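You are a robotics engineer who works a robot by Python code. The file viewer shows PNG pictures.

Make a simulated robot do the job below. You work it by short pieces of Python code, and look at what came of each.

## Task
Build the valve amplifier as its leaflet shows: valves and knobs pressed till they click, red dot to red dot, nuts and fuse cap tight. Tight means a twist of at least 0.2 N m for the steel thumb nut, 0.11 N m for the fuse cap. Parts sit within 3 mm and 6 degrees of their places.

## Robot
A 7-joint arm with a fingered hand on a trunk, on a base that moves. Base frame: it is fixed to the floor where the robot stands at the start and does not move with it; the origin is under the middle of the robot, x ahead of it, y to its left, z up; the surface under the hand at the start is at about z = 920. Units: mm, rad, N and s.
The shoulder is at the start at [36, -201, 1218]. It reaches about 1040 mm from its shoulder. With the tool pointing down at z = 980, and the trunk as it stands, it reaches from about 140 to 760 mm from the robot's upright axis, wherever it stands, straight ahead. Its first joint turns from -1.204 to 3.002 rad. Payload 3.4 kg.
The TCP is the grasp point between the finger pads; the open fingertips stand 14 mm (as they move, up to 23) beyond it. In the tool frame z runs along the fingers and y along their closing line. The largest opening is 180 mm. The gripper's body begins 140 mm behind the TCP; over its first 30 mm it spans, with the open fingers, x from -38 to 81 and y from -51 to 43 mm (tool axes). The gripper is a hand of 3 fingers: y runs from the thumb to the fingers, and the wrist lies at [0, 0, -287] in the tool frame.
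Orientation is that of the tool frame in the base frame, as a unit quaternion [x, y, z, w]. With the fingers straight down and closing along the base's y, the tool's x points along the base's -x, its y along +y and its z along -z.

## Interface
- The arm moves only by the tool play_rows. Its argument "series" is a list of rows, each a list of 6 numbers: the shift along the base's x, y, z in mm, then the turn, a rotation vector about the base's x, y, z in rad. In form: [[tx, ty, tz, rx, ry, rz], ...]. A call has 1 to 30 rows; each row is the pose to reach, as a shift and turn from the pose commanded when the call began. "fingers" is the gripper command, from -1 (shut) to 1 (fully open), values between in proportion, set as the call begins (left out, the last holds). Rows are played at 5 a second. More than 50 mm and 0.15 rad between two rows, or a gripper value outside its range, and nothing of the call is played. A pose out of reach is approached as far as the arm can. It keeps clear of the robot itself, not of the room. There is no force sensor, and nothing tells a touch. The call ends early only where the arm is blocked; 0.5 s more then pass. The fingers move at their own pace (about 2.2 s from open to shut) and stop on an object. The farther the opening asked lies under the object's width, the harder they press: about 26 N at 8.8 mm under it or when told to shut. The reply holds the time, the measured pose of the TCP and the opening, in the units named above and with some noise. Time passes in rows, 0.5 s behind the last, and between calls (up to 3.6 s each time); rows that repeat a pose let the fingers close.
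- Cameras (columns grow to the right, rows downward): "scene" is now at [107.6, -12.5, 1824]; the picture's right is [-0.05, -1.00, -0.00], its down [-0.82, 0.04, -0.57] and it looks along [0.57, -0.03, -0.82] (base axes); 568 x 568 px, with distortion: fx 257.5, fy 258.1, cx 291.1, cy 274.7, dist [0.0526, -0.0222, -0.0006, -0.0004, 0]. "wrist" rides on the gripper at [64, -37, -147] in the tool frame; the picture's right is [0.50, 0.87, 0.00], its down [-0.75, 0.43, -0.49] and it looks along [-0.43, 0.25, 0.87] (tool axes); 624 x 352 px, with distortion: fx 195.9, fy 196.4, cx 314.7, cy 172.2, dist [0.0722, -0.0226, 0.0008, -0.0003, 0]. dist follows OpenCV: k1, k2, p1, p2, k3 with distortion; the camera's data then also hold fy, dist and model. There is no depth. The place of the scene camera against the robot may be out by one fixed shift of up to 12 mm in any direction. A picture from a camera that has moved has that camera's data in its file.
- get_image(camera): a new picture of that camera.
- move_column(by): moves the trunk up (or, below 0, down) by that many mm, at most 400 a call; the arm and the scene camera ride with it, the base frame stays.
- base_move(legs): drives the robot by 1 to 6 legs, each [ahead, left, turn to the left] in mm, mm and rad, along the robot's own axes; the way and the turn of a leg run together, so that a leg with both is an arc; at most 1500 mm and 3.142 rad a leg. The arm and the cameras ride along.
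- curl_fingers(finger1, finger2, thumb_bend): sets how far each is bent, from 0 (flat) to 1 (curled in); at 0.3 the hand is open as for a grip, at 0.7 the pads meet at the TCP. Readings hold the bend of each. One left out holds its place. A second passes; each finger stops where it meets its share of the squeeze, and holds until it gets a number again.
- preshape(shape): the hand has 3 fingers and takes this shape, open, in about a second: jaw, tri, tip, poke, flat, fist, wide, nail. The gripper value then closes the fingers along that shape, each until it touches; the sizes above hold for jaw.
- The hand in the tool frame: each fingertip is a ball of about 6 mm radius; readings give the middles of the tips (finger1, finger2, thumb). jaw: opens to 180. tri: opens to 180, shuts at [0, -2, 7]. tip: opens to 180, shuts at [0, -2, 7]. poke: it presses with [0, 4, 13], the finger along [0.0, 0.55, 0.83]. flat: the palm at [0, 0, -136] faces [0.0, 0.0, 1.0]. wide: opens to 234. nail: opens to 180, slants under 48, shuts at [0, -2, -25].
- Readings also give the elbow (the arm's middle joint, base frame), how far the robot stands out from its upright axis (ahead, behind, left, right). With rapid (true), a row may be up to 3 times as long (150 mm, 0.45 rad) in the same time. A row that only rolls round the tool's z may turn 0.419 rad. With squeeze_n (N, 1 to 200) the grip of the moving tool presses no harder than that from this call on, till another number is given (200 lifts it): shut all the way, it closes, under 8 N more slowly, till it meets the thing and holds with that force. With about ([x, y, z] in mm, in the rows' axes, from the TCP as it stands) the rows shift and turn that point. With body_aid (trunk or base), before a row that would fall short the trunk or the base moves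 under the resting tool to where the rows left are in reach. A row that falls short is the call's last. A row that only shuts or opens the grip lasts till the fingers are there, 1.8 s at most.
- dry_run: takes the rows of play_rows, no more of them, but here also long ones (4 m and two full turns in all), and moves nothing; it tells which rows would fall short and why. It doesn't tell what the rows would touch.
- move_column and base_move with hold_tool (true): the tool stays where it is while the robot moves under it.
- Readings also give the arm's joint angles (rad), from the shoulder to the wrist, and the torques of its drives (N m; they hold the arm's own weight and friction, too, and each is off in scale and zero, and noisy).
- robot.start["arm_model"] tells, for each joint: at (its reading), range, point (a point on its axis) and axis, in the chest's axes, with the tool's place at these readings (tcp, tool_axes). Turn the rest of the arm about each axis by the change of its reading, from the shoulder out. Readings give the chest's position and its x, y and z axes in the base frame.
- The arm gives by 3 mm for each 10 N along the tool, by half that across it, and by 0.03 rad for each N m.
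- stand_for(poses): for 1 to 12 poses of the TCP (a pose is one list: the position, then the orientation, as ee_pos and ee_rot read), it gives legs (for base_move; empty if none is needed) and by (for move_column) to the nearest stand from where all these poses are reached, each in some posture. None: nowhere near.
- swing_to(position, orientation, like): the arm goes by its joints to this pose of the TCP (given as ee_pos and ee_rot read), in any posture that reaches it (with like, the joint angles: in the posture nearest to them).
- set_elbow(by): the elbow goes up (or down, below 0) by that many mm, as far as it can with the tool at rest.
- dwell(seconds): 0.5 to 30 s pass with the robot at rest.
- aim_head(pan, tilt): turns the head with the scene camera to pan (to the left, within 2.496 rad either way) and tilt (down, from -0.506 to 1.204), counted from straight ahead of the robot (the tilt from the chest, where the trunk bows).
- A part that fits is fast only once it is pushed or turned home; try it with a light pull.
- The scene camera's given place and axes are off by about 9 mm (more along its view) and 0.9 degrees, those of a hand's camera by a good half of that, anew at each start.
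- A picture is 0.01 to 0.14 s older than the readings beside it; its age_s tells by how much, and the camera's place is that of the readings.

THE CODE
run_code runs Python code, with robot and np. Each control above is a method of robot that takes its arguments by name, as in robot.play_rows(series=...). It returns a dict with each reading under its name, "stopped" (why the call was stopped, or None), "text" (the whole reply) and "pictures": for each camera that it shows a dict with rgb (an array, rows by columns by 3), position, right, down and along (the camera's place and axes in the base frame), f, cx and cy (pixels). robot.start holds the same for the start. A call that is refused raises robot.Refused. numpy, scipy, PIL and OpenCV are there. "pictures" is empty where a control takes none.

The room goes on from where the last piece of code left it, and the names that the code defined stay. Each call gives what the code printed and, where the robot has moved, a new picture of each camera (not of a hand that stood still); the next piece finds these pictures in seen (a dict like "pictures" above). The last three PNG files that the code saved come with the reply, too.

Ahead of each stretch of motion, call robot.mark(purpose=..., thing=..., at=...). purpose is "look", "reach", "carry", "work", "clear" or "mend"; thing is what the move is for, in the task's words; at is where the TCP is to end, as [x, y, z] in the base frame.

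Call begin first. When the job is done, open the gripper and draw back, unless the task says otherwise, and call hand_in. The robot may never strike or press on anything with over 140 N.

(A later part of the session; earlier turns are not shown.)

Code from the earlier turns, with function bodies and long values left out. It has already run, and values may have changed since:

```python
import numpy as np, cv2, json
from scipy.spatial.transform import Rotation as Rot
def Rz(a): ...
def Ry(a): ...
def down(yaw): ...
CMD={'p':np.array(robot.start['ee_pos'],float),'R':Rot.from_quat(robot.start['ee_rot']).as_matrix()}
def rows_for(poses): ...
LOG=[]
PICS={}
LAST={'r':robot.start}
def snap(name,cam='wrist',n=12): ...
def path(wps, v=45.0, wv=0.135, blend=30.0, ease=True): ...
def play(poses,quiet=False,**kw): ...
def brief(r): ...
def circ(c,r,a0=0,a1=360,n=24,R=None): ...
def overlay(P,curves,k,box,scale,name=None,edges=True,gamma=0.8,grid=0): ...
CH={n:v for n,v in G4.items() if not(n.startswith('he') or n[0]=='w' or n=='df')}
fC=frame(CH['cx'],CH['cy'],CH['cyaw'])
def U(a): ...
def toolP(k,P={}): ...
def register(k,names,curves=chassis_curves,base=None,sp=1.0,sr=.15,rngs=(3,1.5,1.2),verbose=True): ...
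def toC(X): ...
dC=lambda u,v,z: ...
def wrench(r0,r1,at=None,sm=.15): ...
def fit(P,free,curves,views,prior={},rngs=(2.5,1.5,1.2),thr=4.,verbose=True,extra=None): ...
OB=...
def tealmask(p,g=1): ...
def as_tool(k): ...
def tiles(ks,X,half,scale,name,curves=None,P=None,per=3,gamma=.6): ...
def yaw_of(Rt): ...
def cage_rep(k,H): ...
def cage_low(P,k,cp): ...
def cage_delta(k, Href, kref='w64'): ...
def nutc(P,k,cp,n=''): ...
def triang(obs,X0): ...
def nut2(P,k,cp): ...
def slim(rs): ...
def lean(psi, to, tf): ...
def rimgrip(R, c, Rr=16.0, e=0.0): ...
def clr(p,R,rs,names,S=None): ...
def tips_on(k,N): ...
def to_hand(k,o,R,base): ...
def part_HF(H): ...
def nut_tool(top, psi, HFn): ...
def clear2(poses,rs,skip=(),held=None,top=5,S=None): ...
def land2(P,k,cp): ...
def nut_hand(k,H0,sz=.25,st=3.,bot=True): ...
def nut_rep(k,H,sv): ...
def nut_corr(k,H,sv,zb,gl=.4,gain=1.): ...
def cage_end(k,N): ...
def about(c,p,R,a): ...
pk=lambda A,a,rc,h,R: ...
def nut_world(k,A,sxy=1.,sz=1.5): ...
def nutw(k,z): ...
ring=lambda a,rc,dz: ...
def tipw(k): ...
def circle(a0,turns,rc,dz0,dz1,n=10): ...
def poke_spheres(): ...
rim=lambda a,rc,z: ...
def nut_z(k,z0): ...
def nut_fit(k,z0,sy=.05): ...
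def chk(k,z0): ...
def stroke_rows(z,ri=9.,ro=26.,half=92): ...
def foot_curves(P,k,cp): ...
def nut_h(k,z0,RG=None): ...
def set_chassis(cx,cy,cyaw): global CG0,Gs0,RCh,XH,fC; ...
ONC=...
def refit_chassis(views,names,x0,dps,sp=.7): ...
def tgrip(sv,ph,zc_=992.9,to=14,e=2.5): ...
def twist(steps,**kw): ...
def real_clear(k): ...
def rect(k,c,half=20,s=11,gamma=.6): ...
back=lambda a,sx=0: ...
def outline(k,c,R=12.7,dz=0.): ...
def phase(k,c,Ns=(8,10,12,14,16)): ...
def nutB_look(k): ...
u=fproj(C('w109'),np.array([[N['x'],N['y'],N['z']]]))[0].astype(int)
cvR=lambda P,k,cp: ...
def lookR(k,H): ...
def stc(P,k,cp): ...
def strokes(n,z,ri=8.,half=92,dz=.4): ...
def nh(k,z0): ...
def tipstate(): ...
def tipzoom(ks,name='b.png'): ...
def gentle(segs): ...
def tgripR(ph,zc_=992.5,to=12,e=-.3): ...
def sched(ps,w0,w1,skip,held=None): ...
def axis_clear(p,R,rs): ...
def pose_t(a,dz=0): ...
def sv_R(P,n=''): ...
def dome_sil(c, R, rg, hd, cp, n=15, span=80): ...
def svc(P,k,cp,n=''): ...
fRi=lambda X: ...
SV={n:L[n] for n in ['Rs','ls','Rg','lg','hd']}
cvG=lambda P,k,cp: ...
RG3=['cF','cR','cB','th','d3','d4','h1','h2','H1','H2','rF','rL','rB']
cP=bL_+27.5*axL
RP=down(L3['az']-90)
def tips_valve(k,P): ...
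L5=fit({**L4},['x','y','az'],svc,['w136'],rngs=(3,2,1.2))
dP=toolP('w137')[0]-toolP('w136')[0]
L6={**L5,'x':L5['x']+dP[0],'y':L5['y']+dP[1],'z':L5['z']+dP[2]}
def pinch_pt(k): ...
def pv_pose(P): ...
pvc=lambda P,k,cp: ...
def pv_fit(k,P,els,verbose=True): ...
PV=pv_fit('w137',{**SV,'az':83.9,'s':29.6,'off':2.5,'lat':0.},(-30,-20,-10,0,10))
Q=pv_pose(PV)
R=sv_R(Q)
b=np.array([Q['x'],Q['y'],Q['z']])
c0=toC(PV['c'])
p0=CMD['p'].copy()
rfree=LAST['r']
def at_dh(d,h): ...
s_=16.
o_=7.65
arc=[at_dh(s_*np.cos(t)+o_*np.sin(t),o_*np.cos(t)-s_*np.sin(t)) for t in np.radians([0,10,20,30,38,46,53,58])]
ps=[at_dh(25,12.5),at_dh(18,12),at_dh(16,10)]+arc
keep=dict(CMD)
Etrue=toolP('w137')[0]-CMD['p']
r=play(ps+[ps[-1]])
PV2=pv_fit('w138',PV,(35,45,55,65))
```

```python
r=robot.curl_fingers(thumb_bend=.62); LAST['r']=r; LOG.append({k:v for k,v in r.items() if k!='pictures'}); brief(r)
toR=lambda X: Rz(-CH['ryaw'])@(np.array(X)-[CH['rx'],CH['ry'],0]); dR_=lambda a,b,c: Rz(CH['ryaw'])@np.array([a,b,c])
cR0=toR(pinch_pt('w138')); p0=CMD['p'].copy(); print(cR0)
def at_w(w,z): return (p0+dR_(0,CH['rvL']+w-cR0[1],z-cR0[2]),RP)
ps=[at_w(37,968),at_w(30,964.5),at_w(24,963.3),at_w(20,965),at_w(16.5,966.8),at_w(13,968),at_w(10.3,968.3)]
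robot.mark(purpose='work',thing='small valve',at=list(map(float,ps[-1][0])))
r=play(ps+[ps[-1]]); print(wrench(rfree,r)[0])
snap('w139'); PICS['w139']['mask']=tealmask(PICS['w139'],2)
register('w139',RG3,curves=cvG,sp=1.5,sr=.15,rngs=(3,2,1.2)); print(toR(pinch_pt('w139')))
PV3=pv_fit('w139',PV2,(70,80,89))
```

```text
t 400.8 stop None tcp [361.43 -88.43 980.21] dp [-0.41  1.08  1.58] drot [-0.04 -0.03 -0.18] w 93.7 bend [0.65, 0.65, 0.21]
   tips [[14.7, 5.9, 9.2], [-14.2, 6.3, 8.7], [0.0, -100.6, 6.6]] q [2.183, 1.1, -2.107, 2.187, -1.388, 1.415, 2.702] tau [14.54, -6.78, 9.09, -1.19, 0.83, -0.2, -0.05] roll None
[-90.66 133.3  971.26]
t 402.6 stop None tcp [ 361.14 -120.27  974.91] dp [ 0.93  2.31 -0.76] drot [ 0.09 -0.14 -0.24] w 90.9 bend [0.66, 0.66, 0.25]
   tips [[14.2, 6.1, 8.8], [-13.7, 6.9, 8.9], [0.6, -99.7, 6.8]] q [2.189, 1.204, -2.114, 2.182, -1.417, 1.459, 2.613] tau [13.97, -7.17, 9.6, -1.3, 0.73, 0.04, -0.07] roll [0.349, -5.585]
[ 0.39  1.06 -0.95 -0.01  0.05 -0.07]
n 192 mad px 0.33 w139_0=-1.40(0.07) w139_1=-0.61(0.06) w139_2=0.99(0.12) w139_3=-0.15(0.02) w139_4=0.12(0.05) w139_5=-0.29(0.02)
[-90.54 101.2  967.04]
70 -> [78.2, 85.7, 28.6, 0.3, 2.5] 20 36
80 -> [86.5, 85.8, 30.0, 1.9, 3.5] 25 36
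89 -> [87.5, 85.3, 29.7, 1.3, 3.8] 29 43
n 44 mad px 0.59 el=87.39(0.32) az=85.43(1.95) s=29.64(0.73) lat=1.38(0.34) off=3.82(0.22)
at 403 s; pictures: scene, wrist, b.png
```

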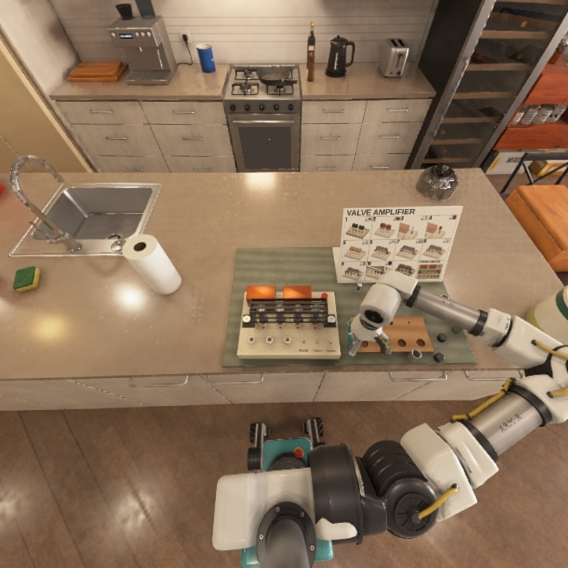

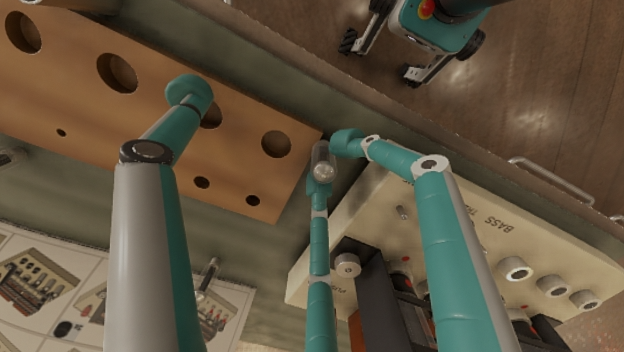

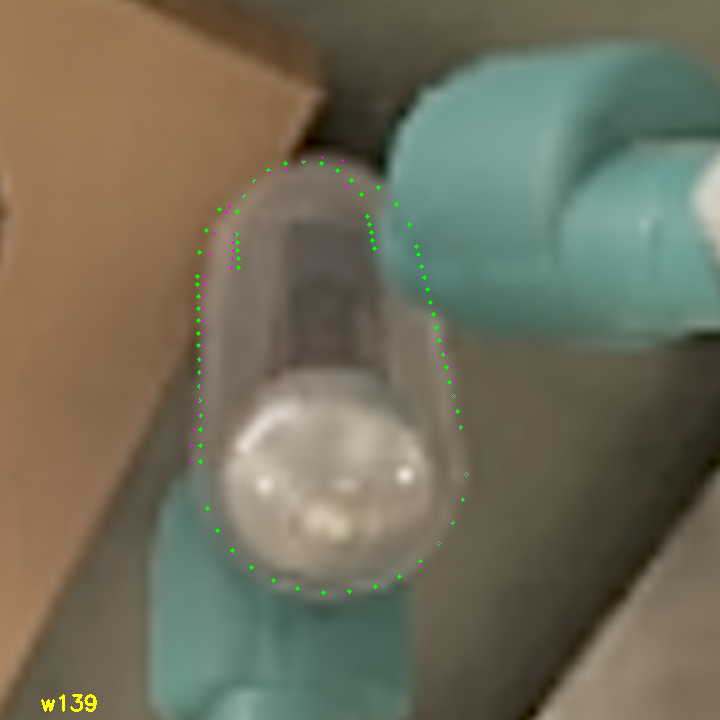

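```python
p0=CMD['p'].copy(); rfree=LAST['r']
ps=[(p0+dR_(0,dv,dz),RP) for dv,dz in((4,0),(9,-1),(12.5,-3),(13,-5.5),(13,-7.5),(13,-8.7),(13,-8.7))]
robot.mark(purpose='carry',thing='small valve',at=list(map(float,ps[-1][0])))
r=play(ps); print(wrench(rfree,r)[0])
r=robot.curl_fingers(thumb_bend=.62); LAST['r']=r; LOG.append({k:v for k,v in r.items() if k!='pictures'}); brief(r); print(r['text'][:600])
snap('w140'); PICS['w140']['mask']=tealmask(PICS['w140'],2)
register('w140',RG3,curves=cvG,sp=1.5,sr=.15,rngs=(3,2,1.2)); c=pinch_pt('w140'); print(toR(c),toC(c))
S1=fit({**SV,'x':c[0]-.4,'y':c[1]-3.5,'z':930.3,'rx':0.,'ry':0.},['x','y','rx','ry'],svc,['w140'],{'rx':(0,4),'ry':(0,4)},rngs=(3,2,1.2)); tips_valve('w140',S1)
tiles(['w140'],c[None],36,10,'b.png',curves=svc,P=S1,gamma=.7,per=1)
```

```text
t 404.1 stop None tcp [ 361.04 -107.55  968.5 ] dp [0.2  2.04 1.53] drot [-0.13 -0.06 -0.26] w 90.8 bend [0.66, 0.66, 0.25]
   tips [[14.2, 6.1, 8.8], [-13.7, 6.9, 8.9], [0.6, -99.7, 6.8]] q [2.161, 1.161, -2.108, 2.187, -1.424, 1.428, 2.656] tau [13.36, -7.05, 8.24, -1.35, 0.58, -0.18, -0.1] roll [0.349, -5.585]
[-0.3  -0.66  3.8  -0.03 -0.03 -0.03]
t 405.2 stop None tcp [ 361.29 -107.63  968.33] dp [0.45 1.96 1.36] drot [-0.12 -0.08 -0.26] w 63.2 bend [0.66, 0.66, 0.32]
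   tips [[14.2, 6.1, 8.8], [-13.7, 6.9, 8.9], [0.5, -71.8, 13.7]] q [2.161, 1.161, -2.108, 2.187, -1.426, 1.428, 2.656] tau [13.59, -6.59, 8.15, -1.07, 0.66, -0.06, -0.07] roll None
t: 405.2
ee_pos: [360.3, -107.2, 968.5]
ee_rot: [0.062, 0.998, 0.0, 0.001]
width: 63.2
shape: fingers
bend: [0.66, 0.66, 0.32]
fingertips: [[14.2, 6.1, 8.8], [-13.7, 6.9, 8.9], [0.5, -71.8, 13.7]]
joint angles: [2.161, 1.161, -2.108, 2.187, -1.426, 1.428, 2.656]
joint torques: [13.59, -6.59, 8.15, -1.07, 0.66, -0.06, -0.07]
elbow: [181.1, -408.6, 1307.0]
trunk travel left (down, up): [-333.0, 210.0]
robot x, y, heading: [-12.9, 133.4, 0.001]
stands out: [478.0, 264.0, 257.0, 629.0]
chest position: [3.2, 126.5, 1226.5]
chest axes: [[0.9988, 0.0016, -0.0489], [-0.0014, 1.0, 0.0049], [0.0489, -0.
n 182 mad px 0.34 w140_0=-0.83(0.05) w140_1=0.89(0.06) w140_2=0.06(0.10) w140_3=0.02(0.02) w140_4=0.02(0.07) w140_5=-0.25(0.02)
[-90.51 115.35 959.53] [ -85.79 -202.26  959.53]
n 37 mad px 0.63 x=360.48(0.25) y=-103.52(0.16) rx=1.84(0.31) ry=-1.50(0.52)
tips in valve frame (x,y,axial) [[-12.5, 5.6, 29.4], [15.2, 2.8, 28.7], [-9.1, -73.6, 27.1]] r [13.72 15.48 74.11] z [959.57 959.5  954.81]
at 405 s; pictures: scene, wrist, b.png
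```

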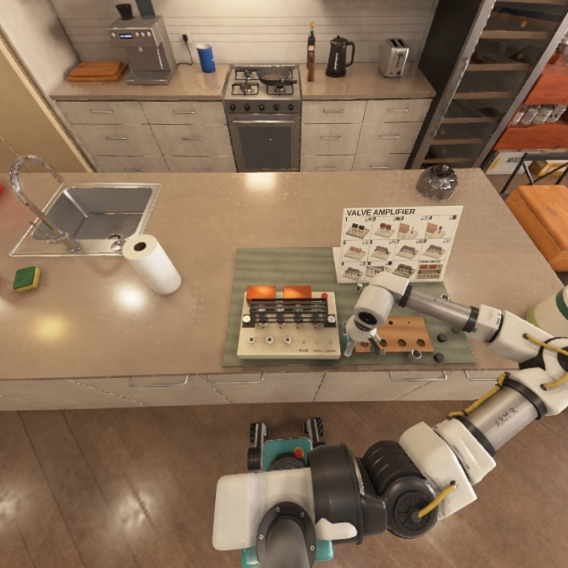

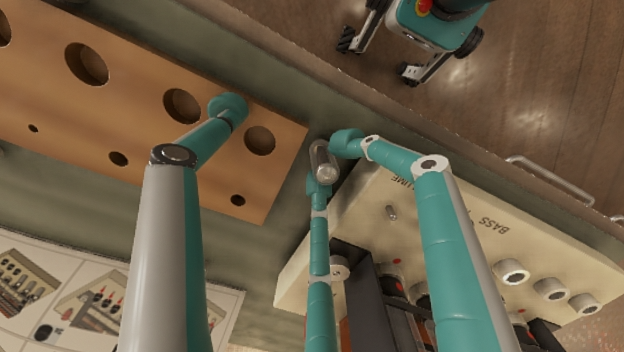

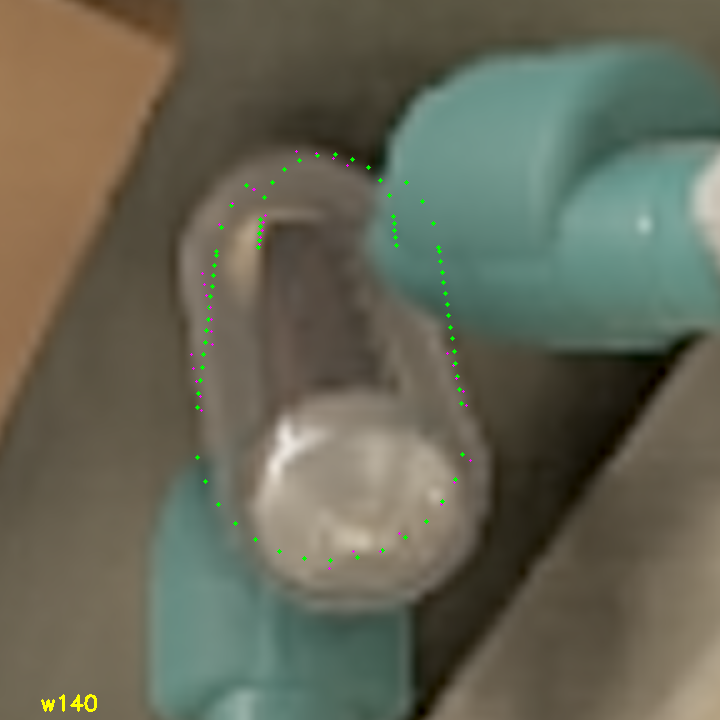

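```python
PV4=pv_fit('w140',{**PV3,'s':30.,'off':3.3,'lat':.3},(70,75,80,85))
Q=pv_pose(PV4); print(toR([Q['x'],Q['y'],Q['z']]))
```

```text
70 -> [67.2, 82.4, 31.1, 0.0, 4.6] 21 37
75 -> [81.1, 84.9, 28.8, 1.5, 3.9] 36 41
80 -> [82.5, 83.8, 28.0, 0.9, 4.3] 29 38
85 -> [82.8, 83.6, 27.9, 0.8, 4.4] 30 39
n 40 mad px 0.33 el=81.02(0.37) az=84.88(1.63) s=28.94(0.67) lat=1.54(0.34) off=3.86(0.31)
[-89.3  106.97 931.55]
at 405 s; pictures: b.png
```

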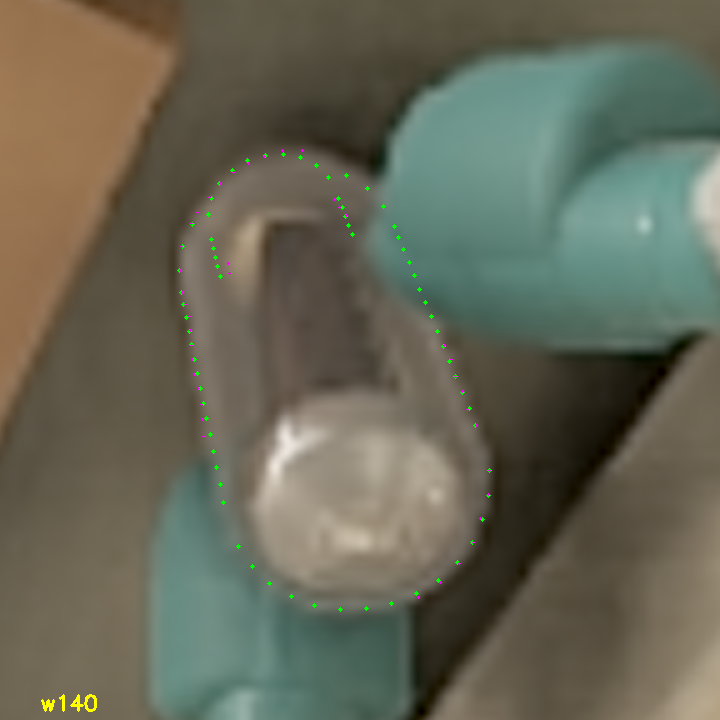

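```python
p0=CMD['p'].copy()
r=play([(p0+dR_(0,dv,dz),RP) for dv,dz in((-2.5,.3),(-5,.3),(-5,.3))]); print(wrench(rfree,r)[0])
def curl_(**kw):
    r=robot.curl_fingers(**kw); LAST['r']=r; LOG.append({k:v for k,v in r.items() if k!='pictures'}); brief(r); return r
curl_(thumb_bend=.62)
snap('w141'); PICS['w141']['mask']=tealmask(PICS['w141'],2)
register('w141',RG3,curves=cvG,sp=1.5,sr=.15,rngs=(3,2,1.2)); print(toR(pinch_pt('w141')))
PV5=pv_fit('w141',{**PV4},(80,85,89,93))
```

```text
t 406.0 stop None tcp [ 361.64 -112.7   967.71] dp [1.04 1.88 0.44] drot [-0.01 -0.18 -0.23] w 60.2 bend [0.66, 0.66, 0.32]
   tips [[14.2, 6.1, 8.8], [-13.7, 6.9, 8.9], [0.7, -66.5, 15.4]] q [2.162, 1.18, -2.108, 2.185, -1.429, 1.435, 2.639] tau [12.64, -6.77, 8.26, -1.22, 0.46, 0.11, -0.11] roll [0.349, -5.585]
[ 0.07  0.29  4.03 -0.02 -0.01 -0.04]
t 407.4 stop None tcp [ 361.67 -112.85  967.65] dp [1.08 1.73 0.38] drot [-0.06 -0.15 -0.24] w 37.4 bend [0.66, 0.66, 0.62]
   tips [[14.2, 6.1, 8.8], [-13.7, 6.9, 8.9], [0.2, -44.0, 14.2]] q [2.162, 1.18, -2.108, 2.185, -1.429, 1.435, 2.639] tau [13.14, -6.6, 8.39, -1.15, 0.5, -0.03, -0.1] roll None
n 173 mad px 0.36 w141_0=-1.47(0.06) w141_1=0.25(0.06) w141_2=0.42(0.10) w141_3=-0.04(0.02) w141_4=0.13(0.06) w141_5=-0.26(0.02)
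[-90.48 109.49 959.22]
80 -> [82.8, 84.8, 26.2, 2.2, 3.1] 20 40
85 -> [89.4, 85.2, 28.5, 1.3, 4.4] 25 43
89 -> [89.5, 85.2, 28.5, 1.3, 4.4] 25 43
93 -> [91.9, 84.7, 29.2, 0.8, 4.3] 33 41
n 42 mad px 0.29 el=91.24(0.30) az=85.17(1.98) s=28.18(0.75) lat=0.61(0.32) off=4.38(0.16)
at 407 s; pictures: scene, wrist, b.png
```

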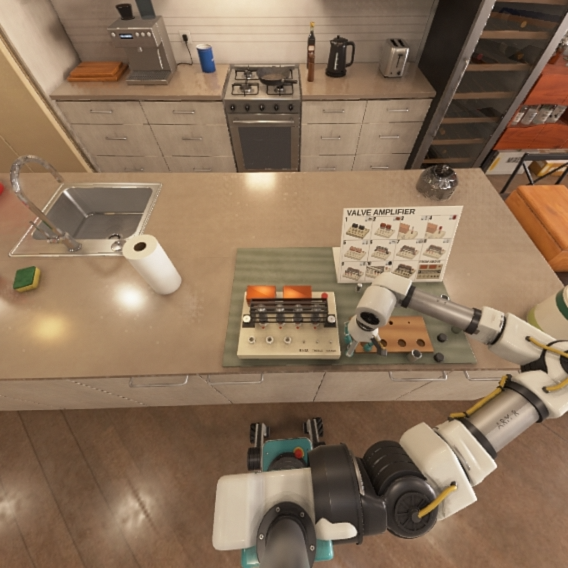

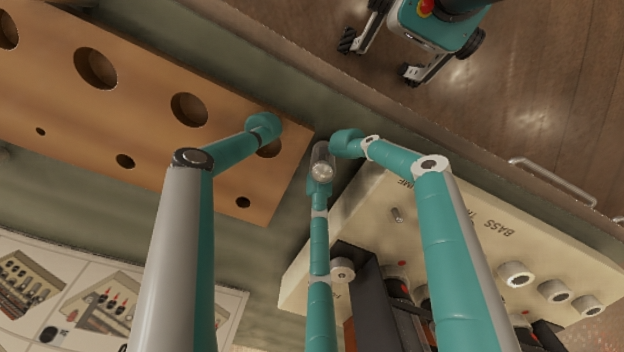

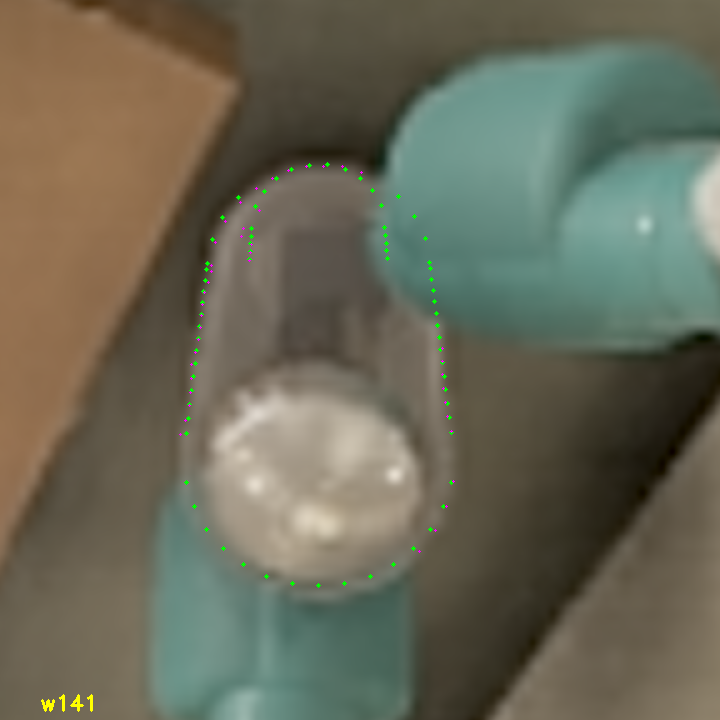

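```python
r=play([(CMD['p']+[0,-.5,1.2],RP)]*2,quiet=True); print(wrench(rfree,r)[0], r['fingertips'])
curl_(finger1=.63,finger2=.63,thumb_bend=.63)
snap('w142'); PICS['w142']['mask']=tealmask(PICS['w142'],2)
register('w142',RG3,curves=cvG,sp=1.5,sr=.15,rngs=(3,2,1.2))
Q=pv_pose(PV5)
S1=fit({**SV,'x':Q['x'],'y':Q['y'],'z':930.5,'rx':0.,'ry':0.},['x','y','z','rx','ry'],svc,['w142'],{'rx':(0,2),'ry':(0,2),'z':(930.5,.5)},rngs=(3,2,1.2)); tips_valve('w142',S1)
tiles(['w142'],np.array([[S1['x'],S1['y'],960]]),36,10,'b.png',curves=svc,P=S1,gamma=.7,per=1)
```

```text
[ 0.35 -0.23  0.69 -0.02  0.01  0.  ] [[14.2, 6.1, 8.8], [-13.7, 6.9, 8.9], [0.1, -37.1, 11.6]]
t 409.3 stop None tcp [ 359.69 -113.17  968.59] dp [-0.91  1.92  0.12] drot [-0.   -0.16 -0.21] w 22.8 bend [0.63, 0.63, 0.64]
   tips [[18.4, 11.8, 7.9], [-19.2, 11.0, 7.6], [0.0, -21.0, 8.0]] q [2.164, 1.18, -2.107, 2.185, -1.428, 1.438, 2.639] tau [13.74, -7.68, 9.15, -0.92, 0.77, -0.14, -0.1] roll None
n 170 mad px 0.37 w142_0=0.53(0.06) w142_1=0.45(0.07) w142_2=0.24(0.10) w142_3=-0.10(0.02) w142_4=0.06(0.06) w142_5=-0.30(0.02)
n 48 mad px 0.63 x=359.71(0.22) y=-109.41(0.18) z=931.24(0.46) rx=1.48(0.33) ry=1.04(0.57)
tips in valve frame (x,y,axial) [[-16.8, 11.5, 29.1], [20.4, 5.9, 30.2], [-2.7, -23.4, 30.2]] r [20.32 21.26 23.53] z [960.87 961.25 960.86]
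at 409 s; pictures: scene, wrist, b.png
```

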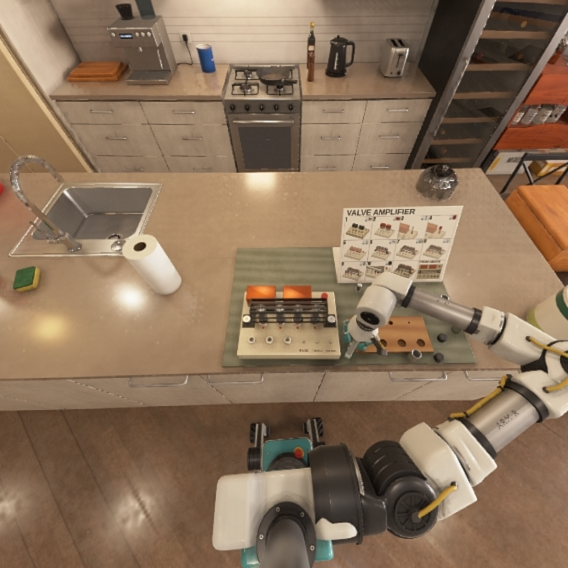

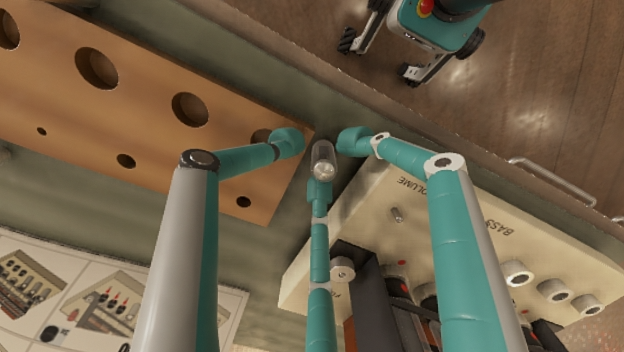

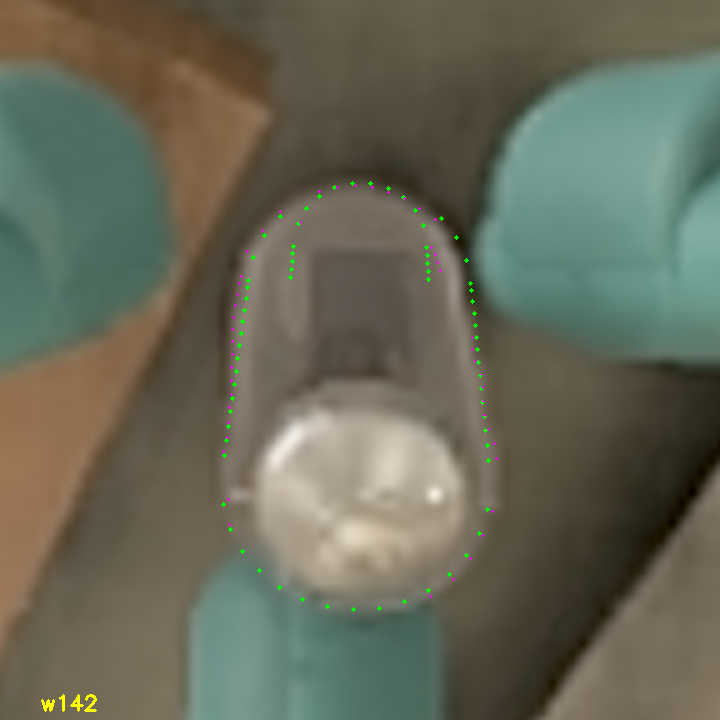

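```python
S1=fit({**S1,'rx':0.,'ry':0.,'z':930.8},['x','y'],svc,['w142'],rngs=(2,1.2)); tips_valve('w142',S1)
Pt,Rt=toolP('w142'); tgt=np.array([S1['x'],S1['y'],930.8+39+7]); d=tgt-Pt; print(d)
robot.mark(purpose='reach',thing='small valve',at=list(map(float,tgt)))
p1=CMD['p']+d*[.9,.9,1]
r=play([(CMD['p']+d*.5,RP),(p1,RP),(p1,RP)],quiet=True); rfree=r
snap('w143'); PICS['w143']['mask']=tealmask(PICS['w143'],2)
register('w143',RG3,curves=cvG,sp=1.5,sr=.15,rngs=(3,2,1.2))
S1=fit(S1,['x','y'],svc,['w143'],rngs=(2,1.2)); tips_valve('w143',S1); print(np.array([S1['x'],S1['y']])-toolP('w143')[0][:2])
```

```text
n 52 mad px 0.34 x=360.46(0.13) y=-110.42(0.08)
tips in valve frame (x,y,axial) [[-17.0, 11.7, 30.1], [20.2, 6.1, 30.4], [-2.9, -23.1, 30.1]] r [20.63 21.13 23.33] z [960.87 961.25 960.86]
[0.24 2.3  7.97]
n 182 mad px 0.35 w143_0=-0.68(0.06) w143_1=1.18(0.07) w143_2=-0.58(0.09) w143_3=-0.15(0.02) w143_4=0.06(0.04) w143_5=-0.26(0.02)
n 58 mad px 0.34 x=360.29(0.13) y=-110.36(0.08)
tips in valve frame (x,y,axial) [[-16.5, 13.6, 38.0], [20.7, 8.0, 38.3], [-2.5, -21.2, 38.0]] r [21.43 22.17 21.39] z [968.78 969.1  968.76]
[-0.21  0.4 ]
at 410 s; pictures: scene, wrist
```

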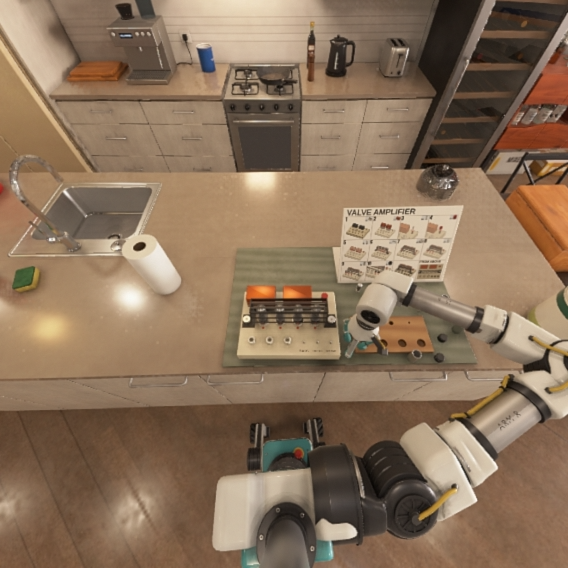

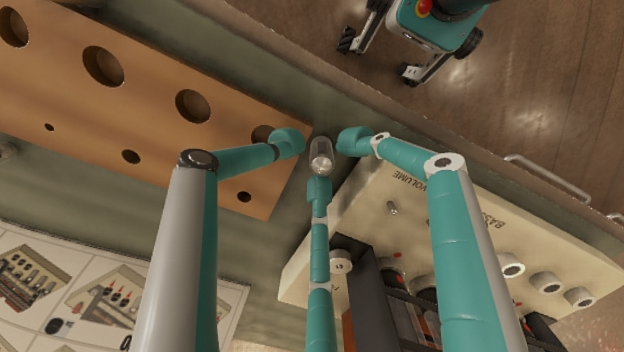

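```python
r=play([(CMD['p'],RP)]*5,fingers=-1,squeeze_n=20); print(wrench(rfree,r)[0])
snap('w144'); PICS['w144']['mask']=tealmask(PICS['w144'],2)
register('w144',RG3,curves=cvG,sp=1.5,sr=.15,rngs=(3,2,1.2))
S2=fit(S1,['x','y','rx','ry'],svc,['w144'],{'rx':(0,2),'ry':(0,2)},rngs=(2,1.2)); tips_valve('w144',S2)
tiles(['w144'],np.array([[S1['x'],S1['y'],965]]),30,12,'b.png',curves=svc,P=S2,gamma=.7,per=1)
```

```text
t 411.8 stop None tcp [ 361.15 -112.23  977.49] dp [0.33 0.78 1.05] drot [ 0.03 -0.06 -0.25] w 17.4 bend [0.67, 0.67, 0.66]
   tips [[11.1, 6.5, 6.6], [-11.3, 6.6, 7.2], [0.6, -11.3, 5.8]] q [2.211, 1.169, -2.133, 2.185, -1.401, 1.44, 2.637] tau [14.09, -7.74, 8.89, -0.99, 0.78, -0.15, -0.07] roll [0.349, -5.585]
[-0.06 -0.32  1.05  0.02  0.05  0.03]
n 184 mad px 0.38 w144_0=-0.80(0.06) w144_1=1.13(0.07) w144_2=-0.41(0.09) w144_3=-0.14(0.02) w144_4=-0.02(0.04) w144_5=-0.28(0.02)
n 16 mad px 0.42 x=359.79(0.18) y=-110.79(0.18) rx=0.03(0.52) ry=-0.50(0.63)
tips in valve frame (x,y,axial) [[-9.3, 7.6, 39.7], [13.0, 4.8, 39.0], [-1.1, -11.4, 40.5]] r [11.95 13.82 11.49] z [970.45 969.89 971.3 ]
at 412 s; pictures: scene, wrist, b.png
```

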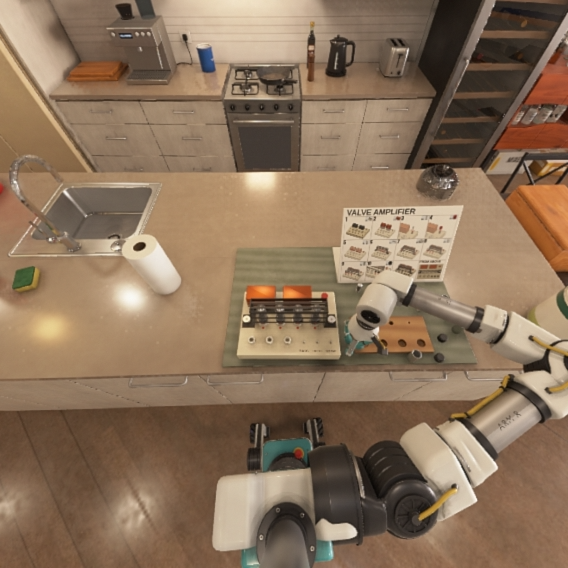

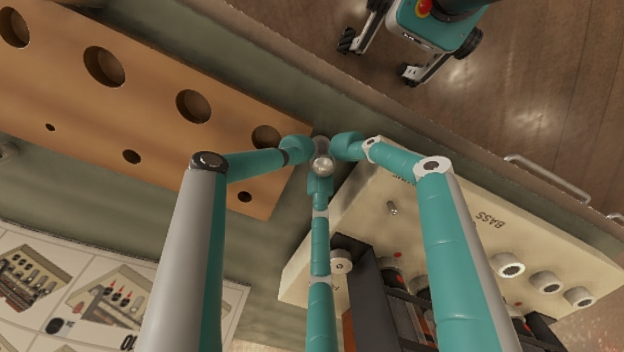

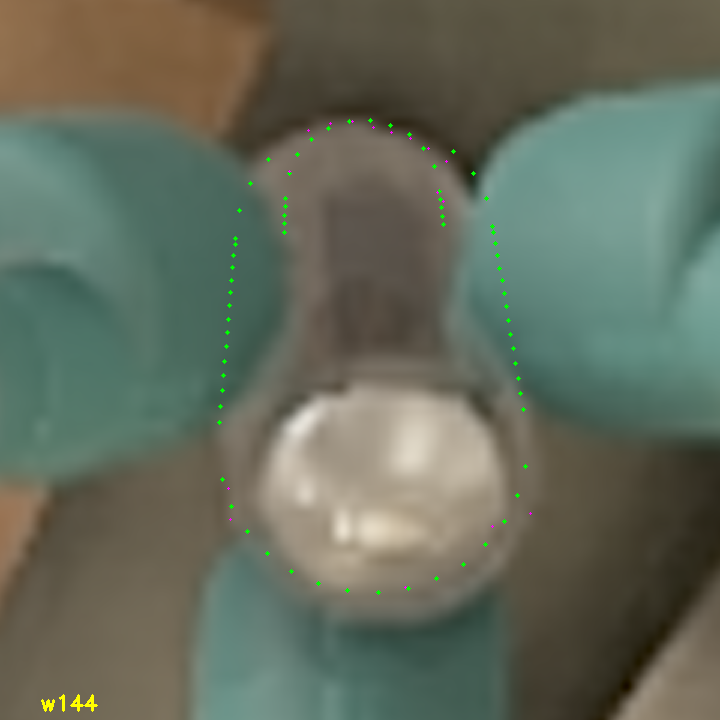

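```python
def svh(P,k,cp,n=''):
    R=sv_R(P,n); b=np.array([P[n+'x'],P[n+'y'],P[n+'z']]); ax=R[:,2]; v=R.T@(cp-b); az=np.degrees(np.arctan2(v[1],v[0])); d={}
    d['get']=(circ(b+ax*P['hc']+R@U(az)*0,P['Rc'],az+50,az+310,24,R),{'thr':3,'pol':P.get('pol',0)})
    d['bot']=(circ(b,P['Rs'],az-42,az+42,9,R),{'thr':1.5})
    d['gl']=(circ(b+ax*P['ls'],P['Rg'],az-58,az-32,4,R),{'thr':1.2,'w':.6}); d['gl2']=(circ(b+ax*P['ls'],P['Rg'],az+32,az+58,4,R),{'thr':1.2,'w':.6})
    return d
SV.update(hc=50.5,Rc=8.7)
G1=fit({**S1,**SV},['hc','Rc'],svh,['w142','w143'],rngs=(3,2,1.2))
G1=fit(G1,['hc','Rc','x','y'],lambda P,k,cp:{**svc(P,k,cp),**svh(P,k,cp)},['w142','w143'],rngs=(2,1.2))
SV.update(hc=G1['hc'],Rc=G1['Rc'])
tiles(['w142','w143'],np.array([[S1['x'],S1['y'],965]]),26,12,'a.png',curves=svh,P=G1,gamma=.7,per=2)
def sv_hand(k,H0,name='b.png'):
    kt=as_tool(k); PICS[kt]['mask']=cv2.erode(tealmask(PICS[k],1),np.ones((2,2),np.uint8))
    H=fit(H0,['x','y','z','rx','ry'],svh,[kt],{'z':(H0['z'],.15),'rx':(H0['rx'],3),'ry':(H0['ry'],3)},rngs=(2.5,1.5,1.2))
    if name: overlay(H,svh,kt,(u[0]-28,u[1]-34,u[0]+24,u[1]+22),13,name,gamma=.6)
    return H
HS=sv_hand('w144',to_hand('w144',[S1['x'],S1['y'],930.8],np.eye(3),SV))
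```

```text
n 72 mad px 0.30 hc=51.39(0.16) Rc=8.05(0.05)
n 152 mad px 0.24 hc=51.07(0.21) Rc=8.08(0.05) x=360.49(0.07) y=-110.40(0.05)
n 35 mad px 0.16 x=0.25(0.18) y=-1.29(0.23) z=-46.28(0.15) rx=-3.31(0.29) ry=-0.11(0.23)
at 412 s; pictures: a.png, b.png
```

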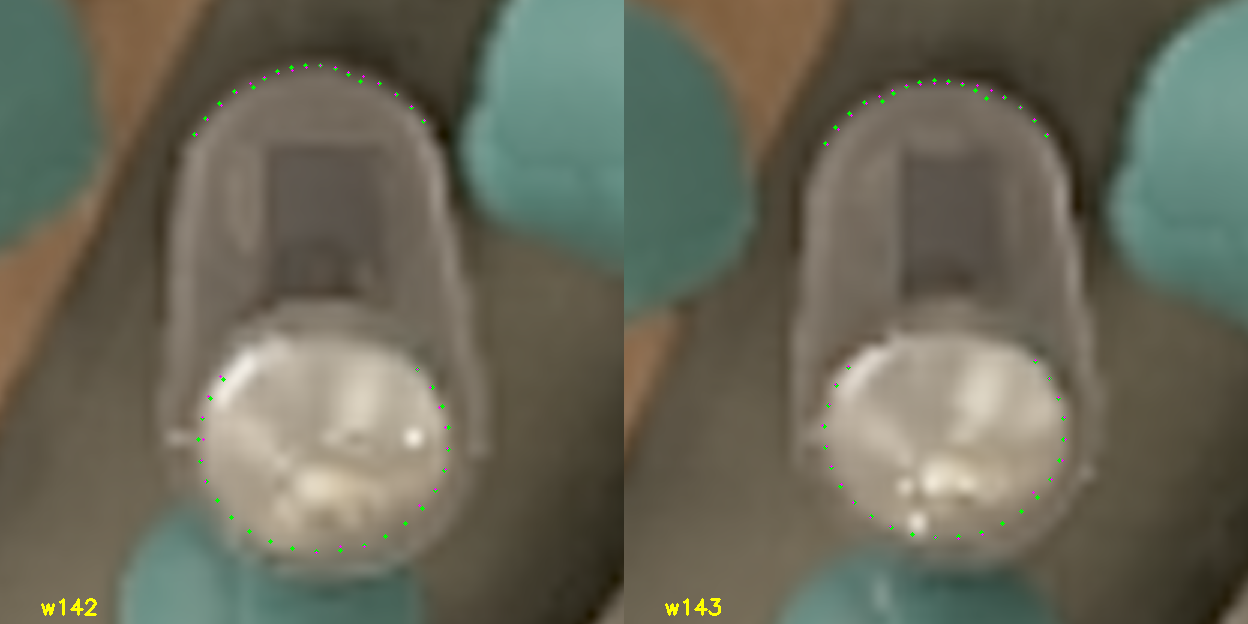

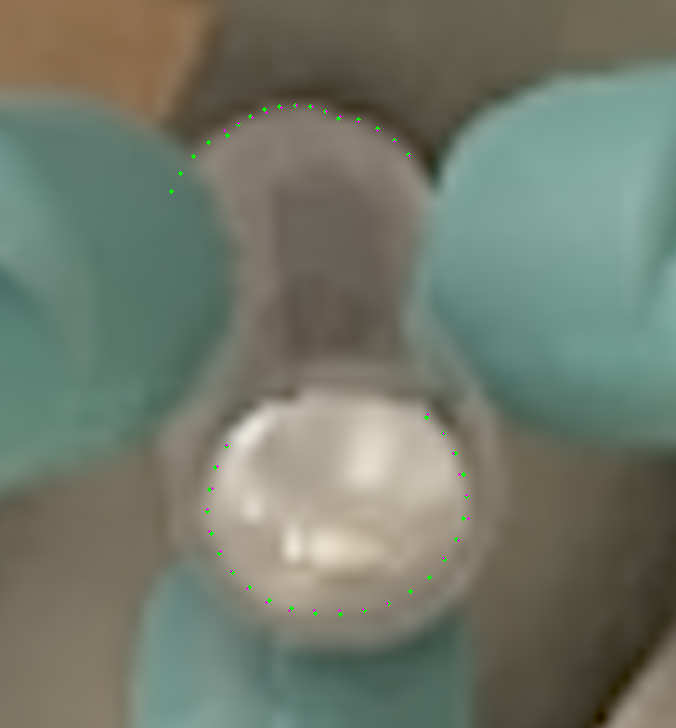

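```python
OB.pop('lying',None)
SOCK=[np.array([CH['ut'],CH['vt']+60*(1-i),CH['zt']]) for i in range(3)]; print(SOCK,ONC)
def part_tool(base,psi,HF):
    R=Rz(psi)@HF[1].T; return np.array(base)-R@HF[0],R
def held_sph(HF,items): return np.array([[*(HF[0]+HF[1][:,2]*h),r_] for h,r_ in items])
SVS=[(6.6,6.6),(16,10.6),(24,10.6),(34,10.6),(45,10.6)]
HF=part_HF(HS); psiS=CH['cyaw']+30
E=np.array([.5,1.5,.5])
pH,RH=part_tool(fC(SOCK[0]+[0,0,5]),psiS,HF); print(pH,yaw_of(RH))
wps=[(CMD['p']+[0,0,30],CMD['R']),(np.array([368,-100,1058.]),down(12)),(fC([-84,-110,1062]),RH),(fC([-82,90,1060]),RH),(pH-E+[0,0,6],RH),(pH-E,RH)]
ps=path(wps,v=42,blend=20); print(len(ps))
m=clear2(ps[1:],13,skip=('mat','rack'),held=held_sph(HF,SVS),top=6); assert m>3
print(robot.dry_run(series=rows_for(ps))['text'])
robot.mark(purpose='carry',thing='small valve',at=list(map(float,pH-[0,0,16])))
r=play([(CMD['p']+[0,0,6],CMD['R'])]+ps+[ps[-1]])
snap('w145'); PICS['w145']['mask']=tealmask(PICS['w145'],2)
overlay(CH,land2,'w145',(0,0,624,352),2.4,'a.png',edges=False)
HS=sv_hand('w145',HS)
```

```text
[array([-71.82, 124.91, 992.22]), array([-71.82,  64.91, 992.22]), array([-71.82,   4.91, 992.22])] {'ssock1': (-72, 125, 12, 992.2), 'ssock2': (-72, 65, 12, 992.2), 'ssock3': (-72, 5, 12, 992.2), 'shaft0': (-72, -48, 3, 998), 'shaft1': (-72, -93, 3, 998), 'shaft2': (-72, -138, 3, 998), 'nutL': (0, 147.5, 13, 998.5), 'nutR': (-0.5, -147.3, 13, 998.5)}
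[ 397.92  223.84 1043.49] 26.069348168683746
12
clear [('ssock1', (4.5, 10)), ('cage', (9.4, 10)), ('chassis', (16.7, 10)), ('shaft2', (17.7, 3)), ('shaft0', (18.7, 6)), ('shaft1', (19.4, 5))]
every row is in reach
fingertips at the last pose, as now bent (base frame): [[382.0, 225.0, 1037.0], [404.0, 235.0, 1037.0], [401.0, 213.0, 1037.0]]
t 414.9 stop None tcp [ 393.11  225.31 1044.6 ] dp [-4.31  2.97  1.61] drot [ 0.02 -0.02 -0.23] w 17.1 bend [0.67, 0.67, 0.66]
   tips [[11.1, 6.5, 6.6], [-10.2, 6.9, 7.3], [0.6, -11.3, 5.8]] q [2.114, 0.264, -1.878, 1.749, -1.084, 1.299, 2.471] tau [20.54, 1.27, 9.57, -3.04, 0.76, -0.23, -0.04] roll [1.047, -5.585]
n 34 mad px 0.26 x=0.75(0.19) y=-1.64(0.21) z=-46.30(0.15) rx=-3.60(0.27) ry=-1.96(0.25)
at 415 s; pictures: scene, wrist, a.png, b.png
```

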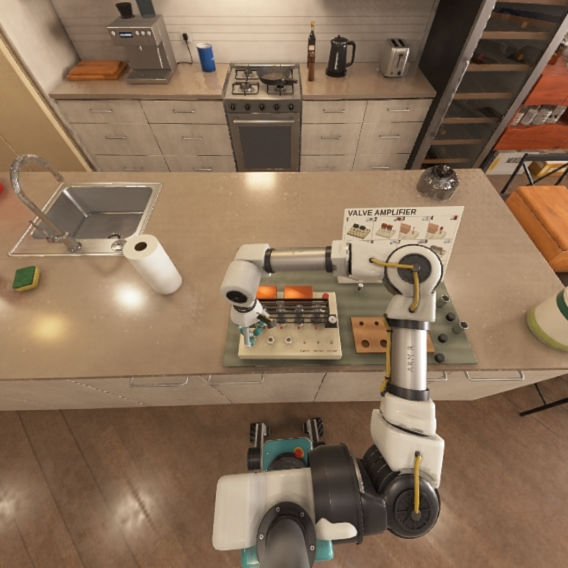

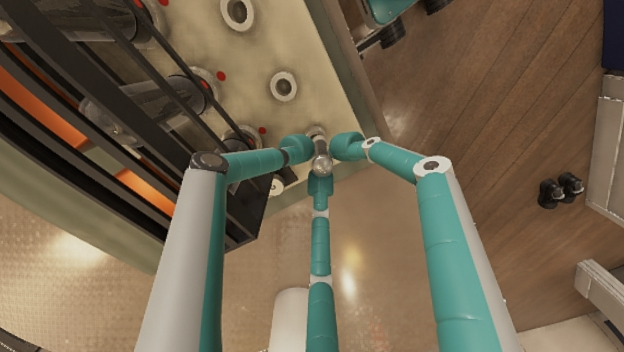

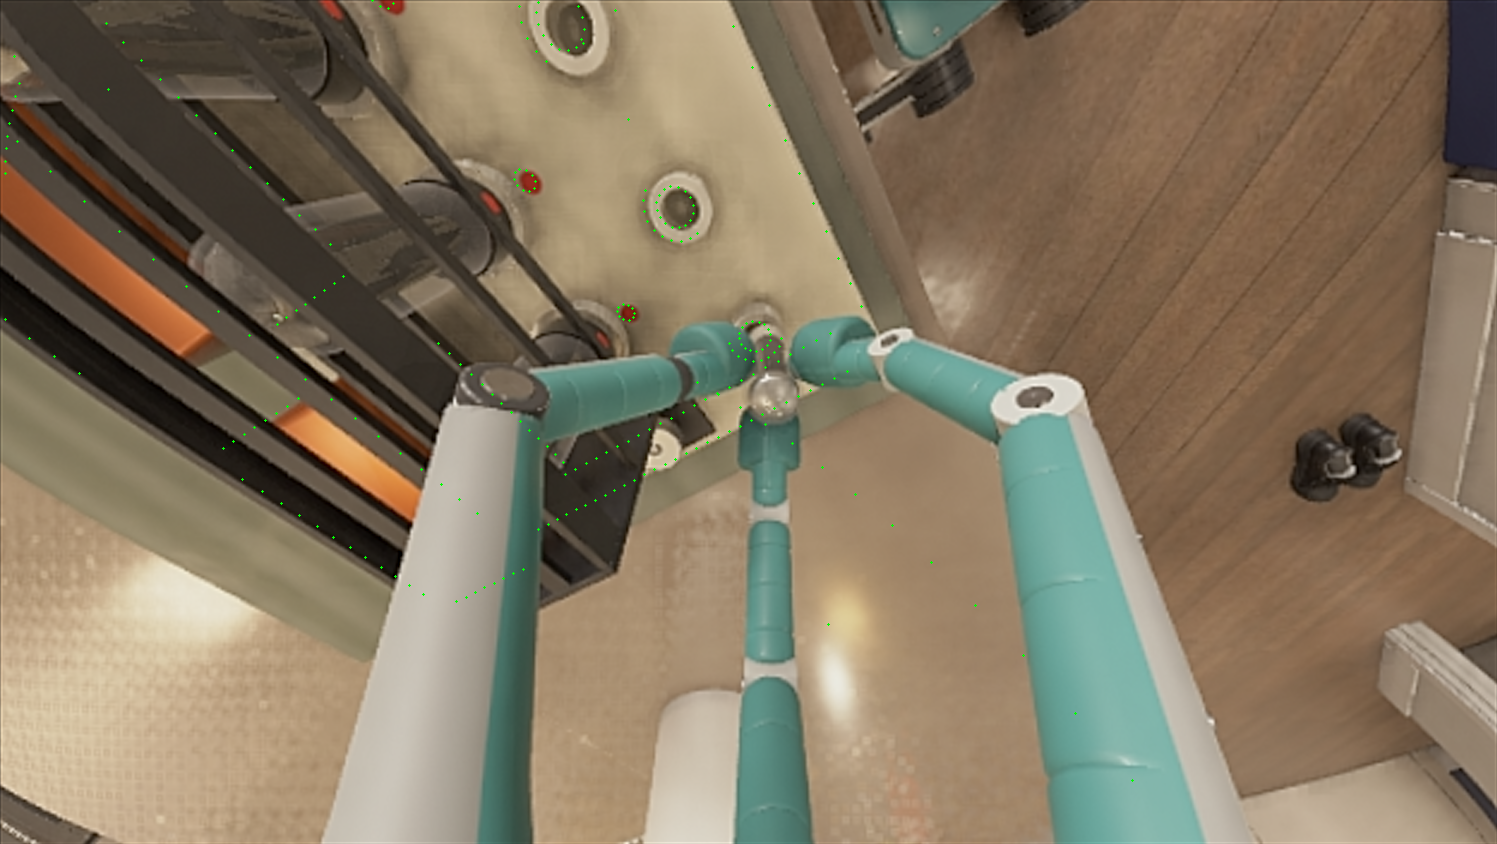

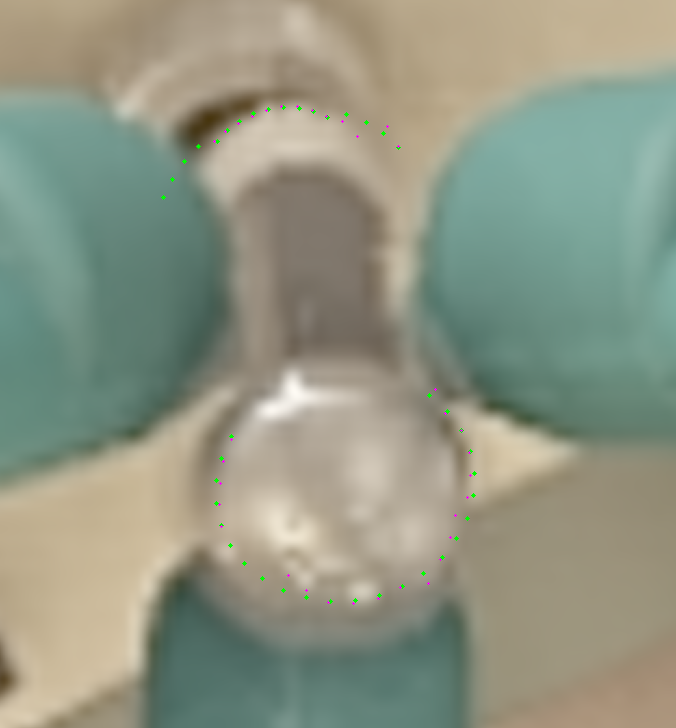

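```python
HS0=sv_hand('w144',to_hand('w144',[S1['x'],S1['y'],930.8],np.eye(3),SV),None); HS=dict(HS0)
def sock_curves(P,k,cp):
    d=land2(P,k,cp)
    for i in range(3):
        c=fC(SOCK[i]); az=np.degrees(np.arctan2(*(cp-c)[[1,0]]))
        d['so%d'%(i+1)]=(circ(c,11.9,0,345,24),{'w':.5,'thr':2}); d['sb%d'%(i+1)]=(circ(c-[0,0,12.2],11.9,az-60,az+60,10),{'w':.4,'thr':2})
    return d
def part_rep(k,H,tgt):
    HF=part_HF(H); Pt,Rt=toolP(k); b=Pt+Rt@HF[0]; ax=(Rt@HF[1])[:,2]
    print(k,'base-target',toC(b)-tgt,'lean',np.degrees((Rz(-CH['cyaw'])@ax)[:2]),'true-cmd',Pt-PICS[k]['cmd'][0]); return b,ax
def part_corr(k,H,tgt,dz,gl=.7):
    b,ax=part_rep(k,H,tgt); Pt,Rt=toolP(k); dR=Rot.from_rotvec(np.cross(ax,[0,0,1])*gl).as_matrix()
    return CMD['p']+(dR@(Pt-b)-(Pt-b))+fC(tgt)+[0,0,dz]-b,dR@CMD['R']
RS1=['cF','cL','th2','th3','so2','so3','d1','d2','d3']
register('w145',RS1,curves=sock_curves,sp=2,sr=.15,rngs=(3,2,1.2))
overlay(CH,sock_curves,'w145',(200,0,400,200),6,'a.png')
overlay(HS,svh,as_tool('w145'),(u[0]-28,u[1]-42,u[0]+24,u[1]+22),13,'b.png',gamma=.8,edges=False)
part_rep('w145',HS,SOCK[0])
```

```text
n 35 mad px 0.16 x=0.25(0.18) y=-1.29(0.23) z=-46.28(0.15) rx=-3.31(0.29) ry=-0.11(0.23)
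n 109 mad px 0.49 w145_0=1.26(0.17) w145_1=-1.75(0.14) w145_2=-0.59(0.27) w145_3=0.05(0.12) w145_4=-0.13(0.13) w145_5=0.11(0.07)
w145 base-target [-3.4  -0.45  5.52] lean [-0.14 -0.08] true-cmd [-3.05  1.22  1.02]
at 415 s; pictures: a.png, b.png
```

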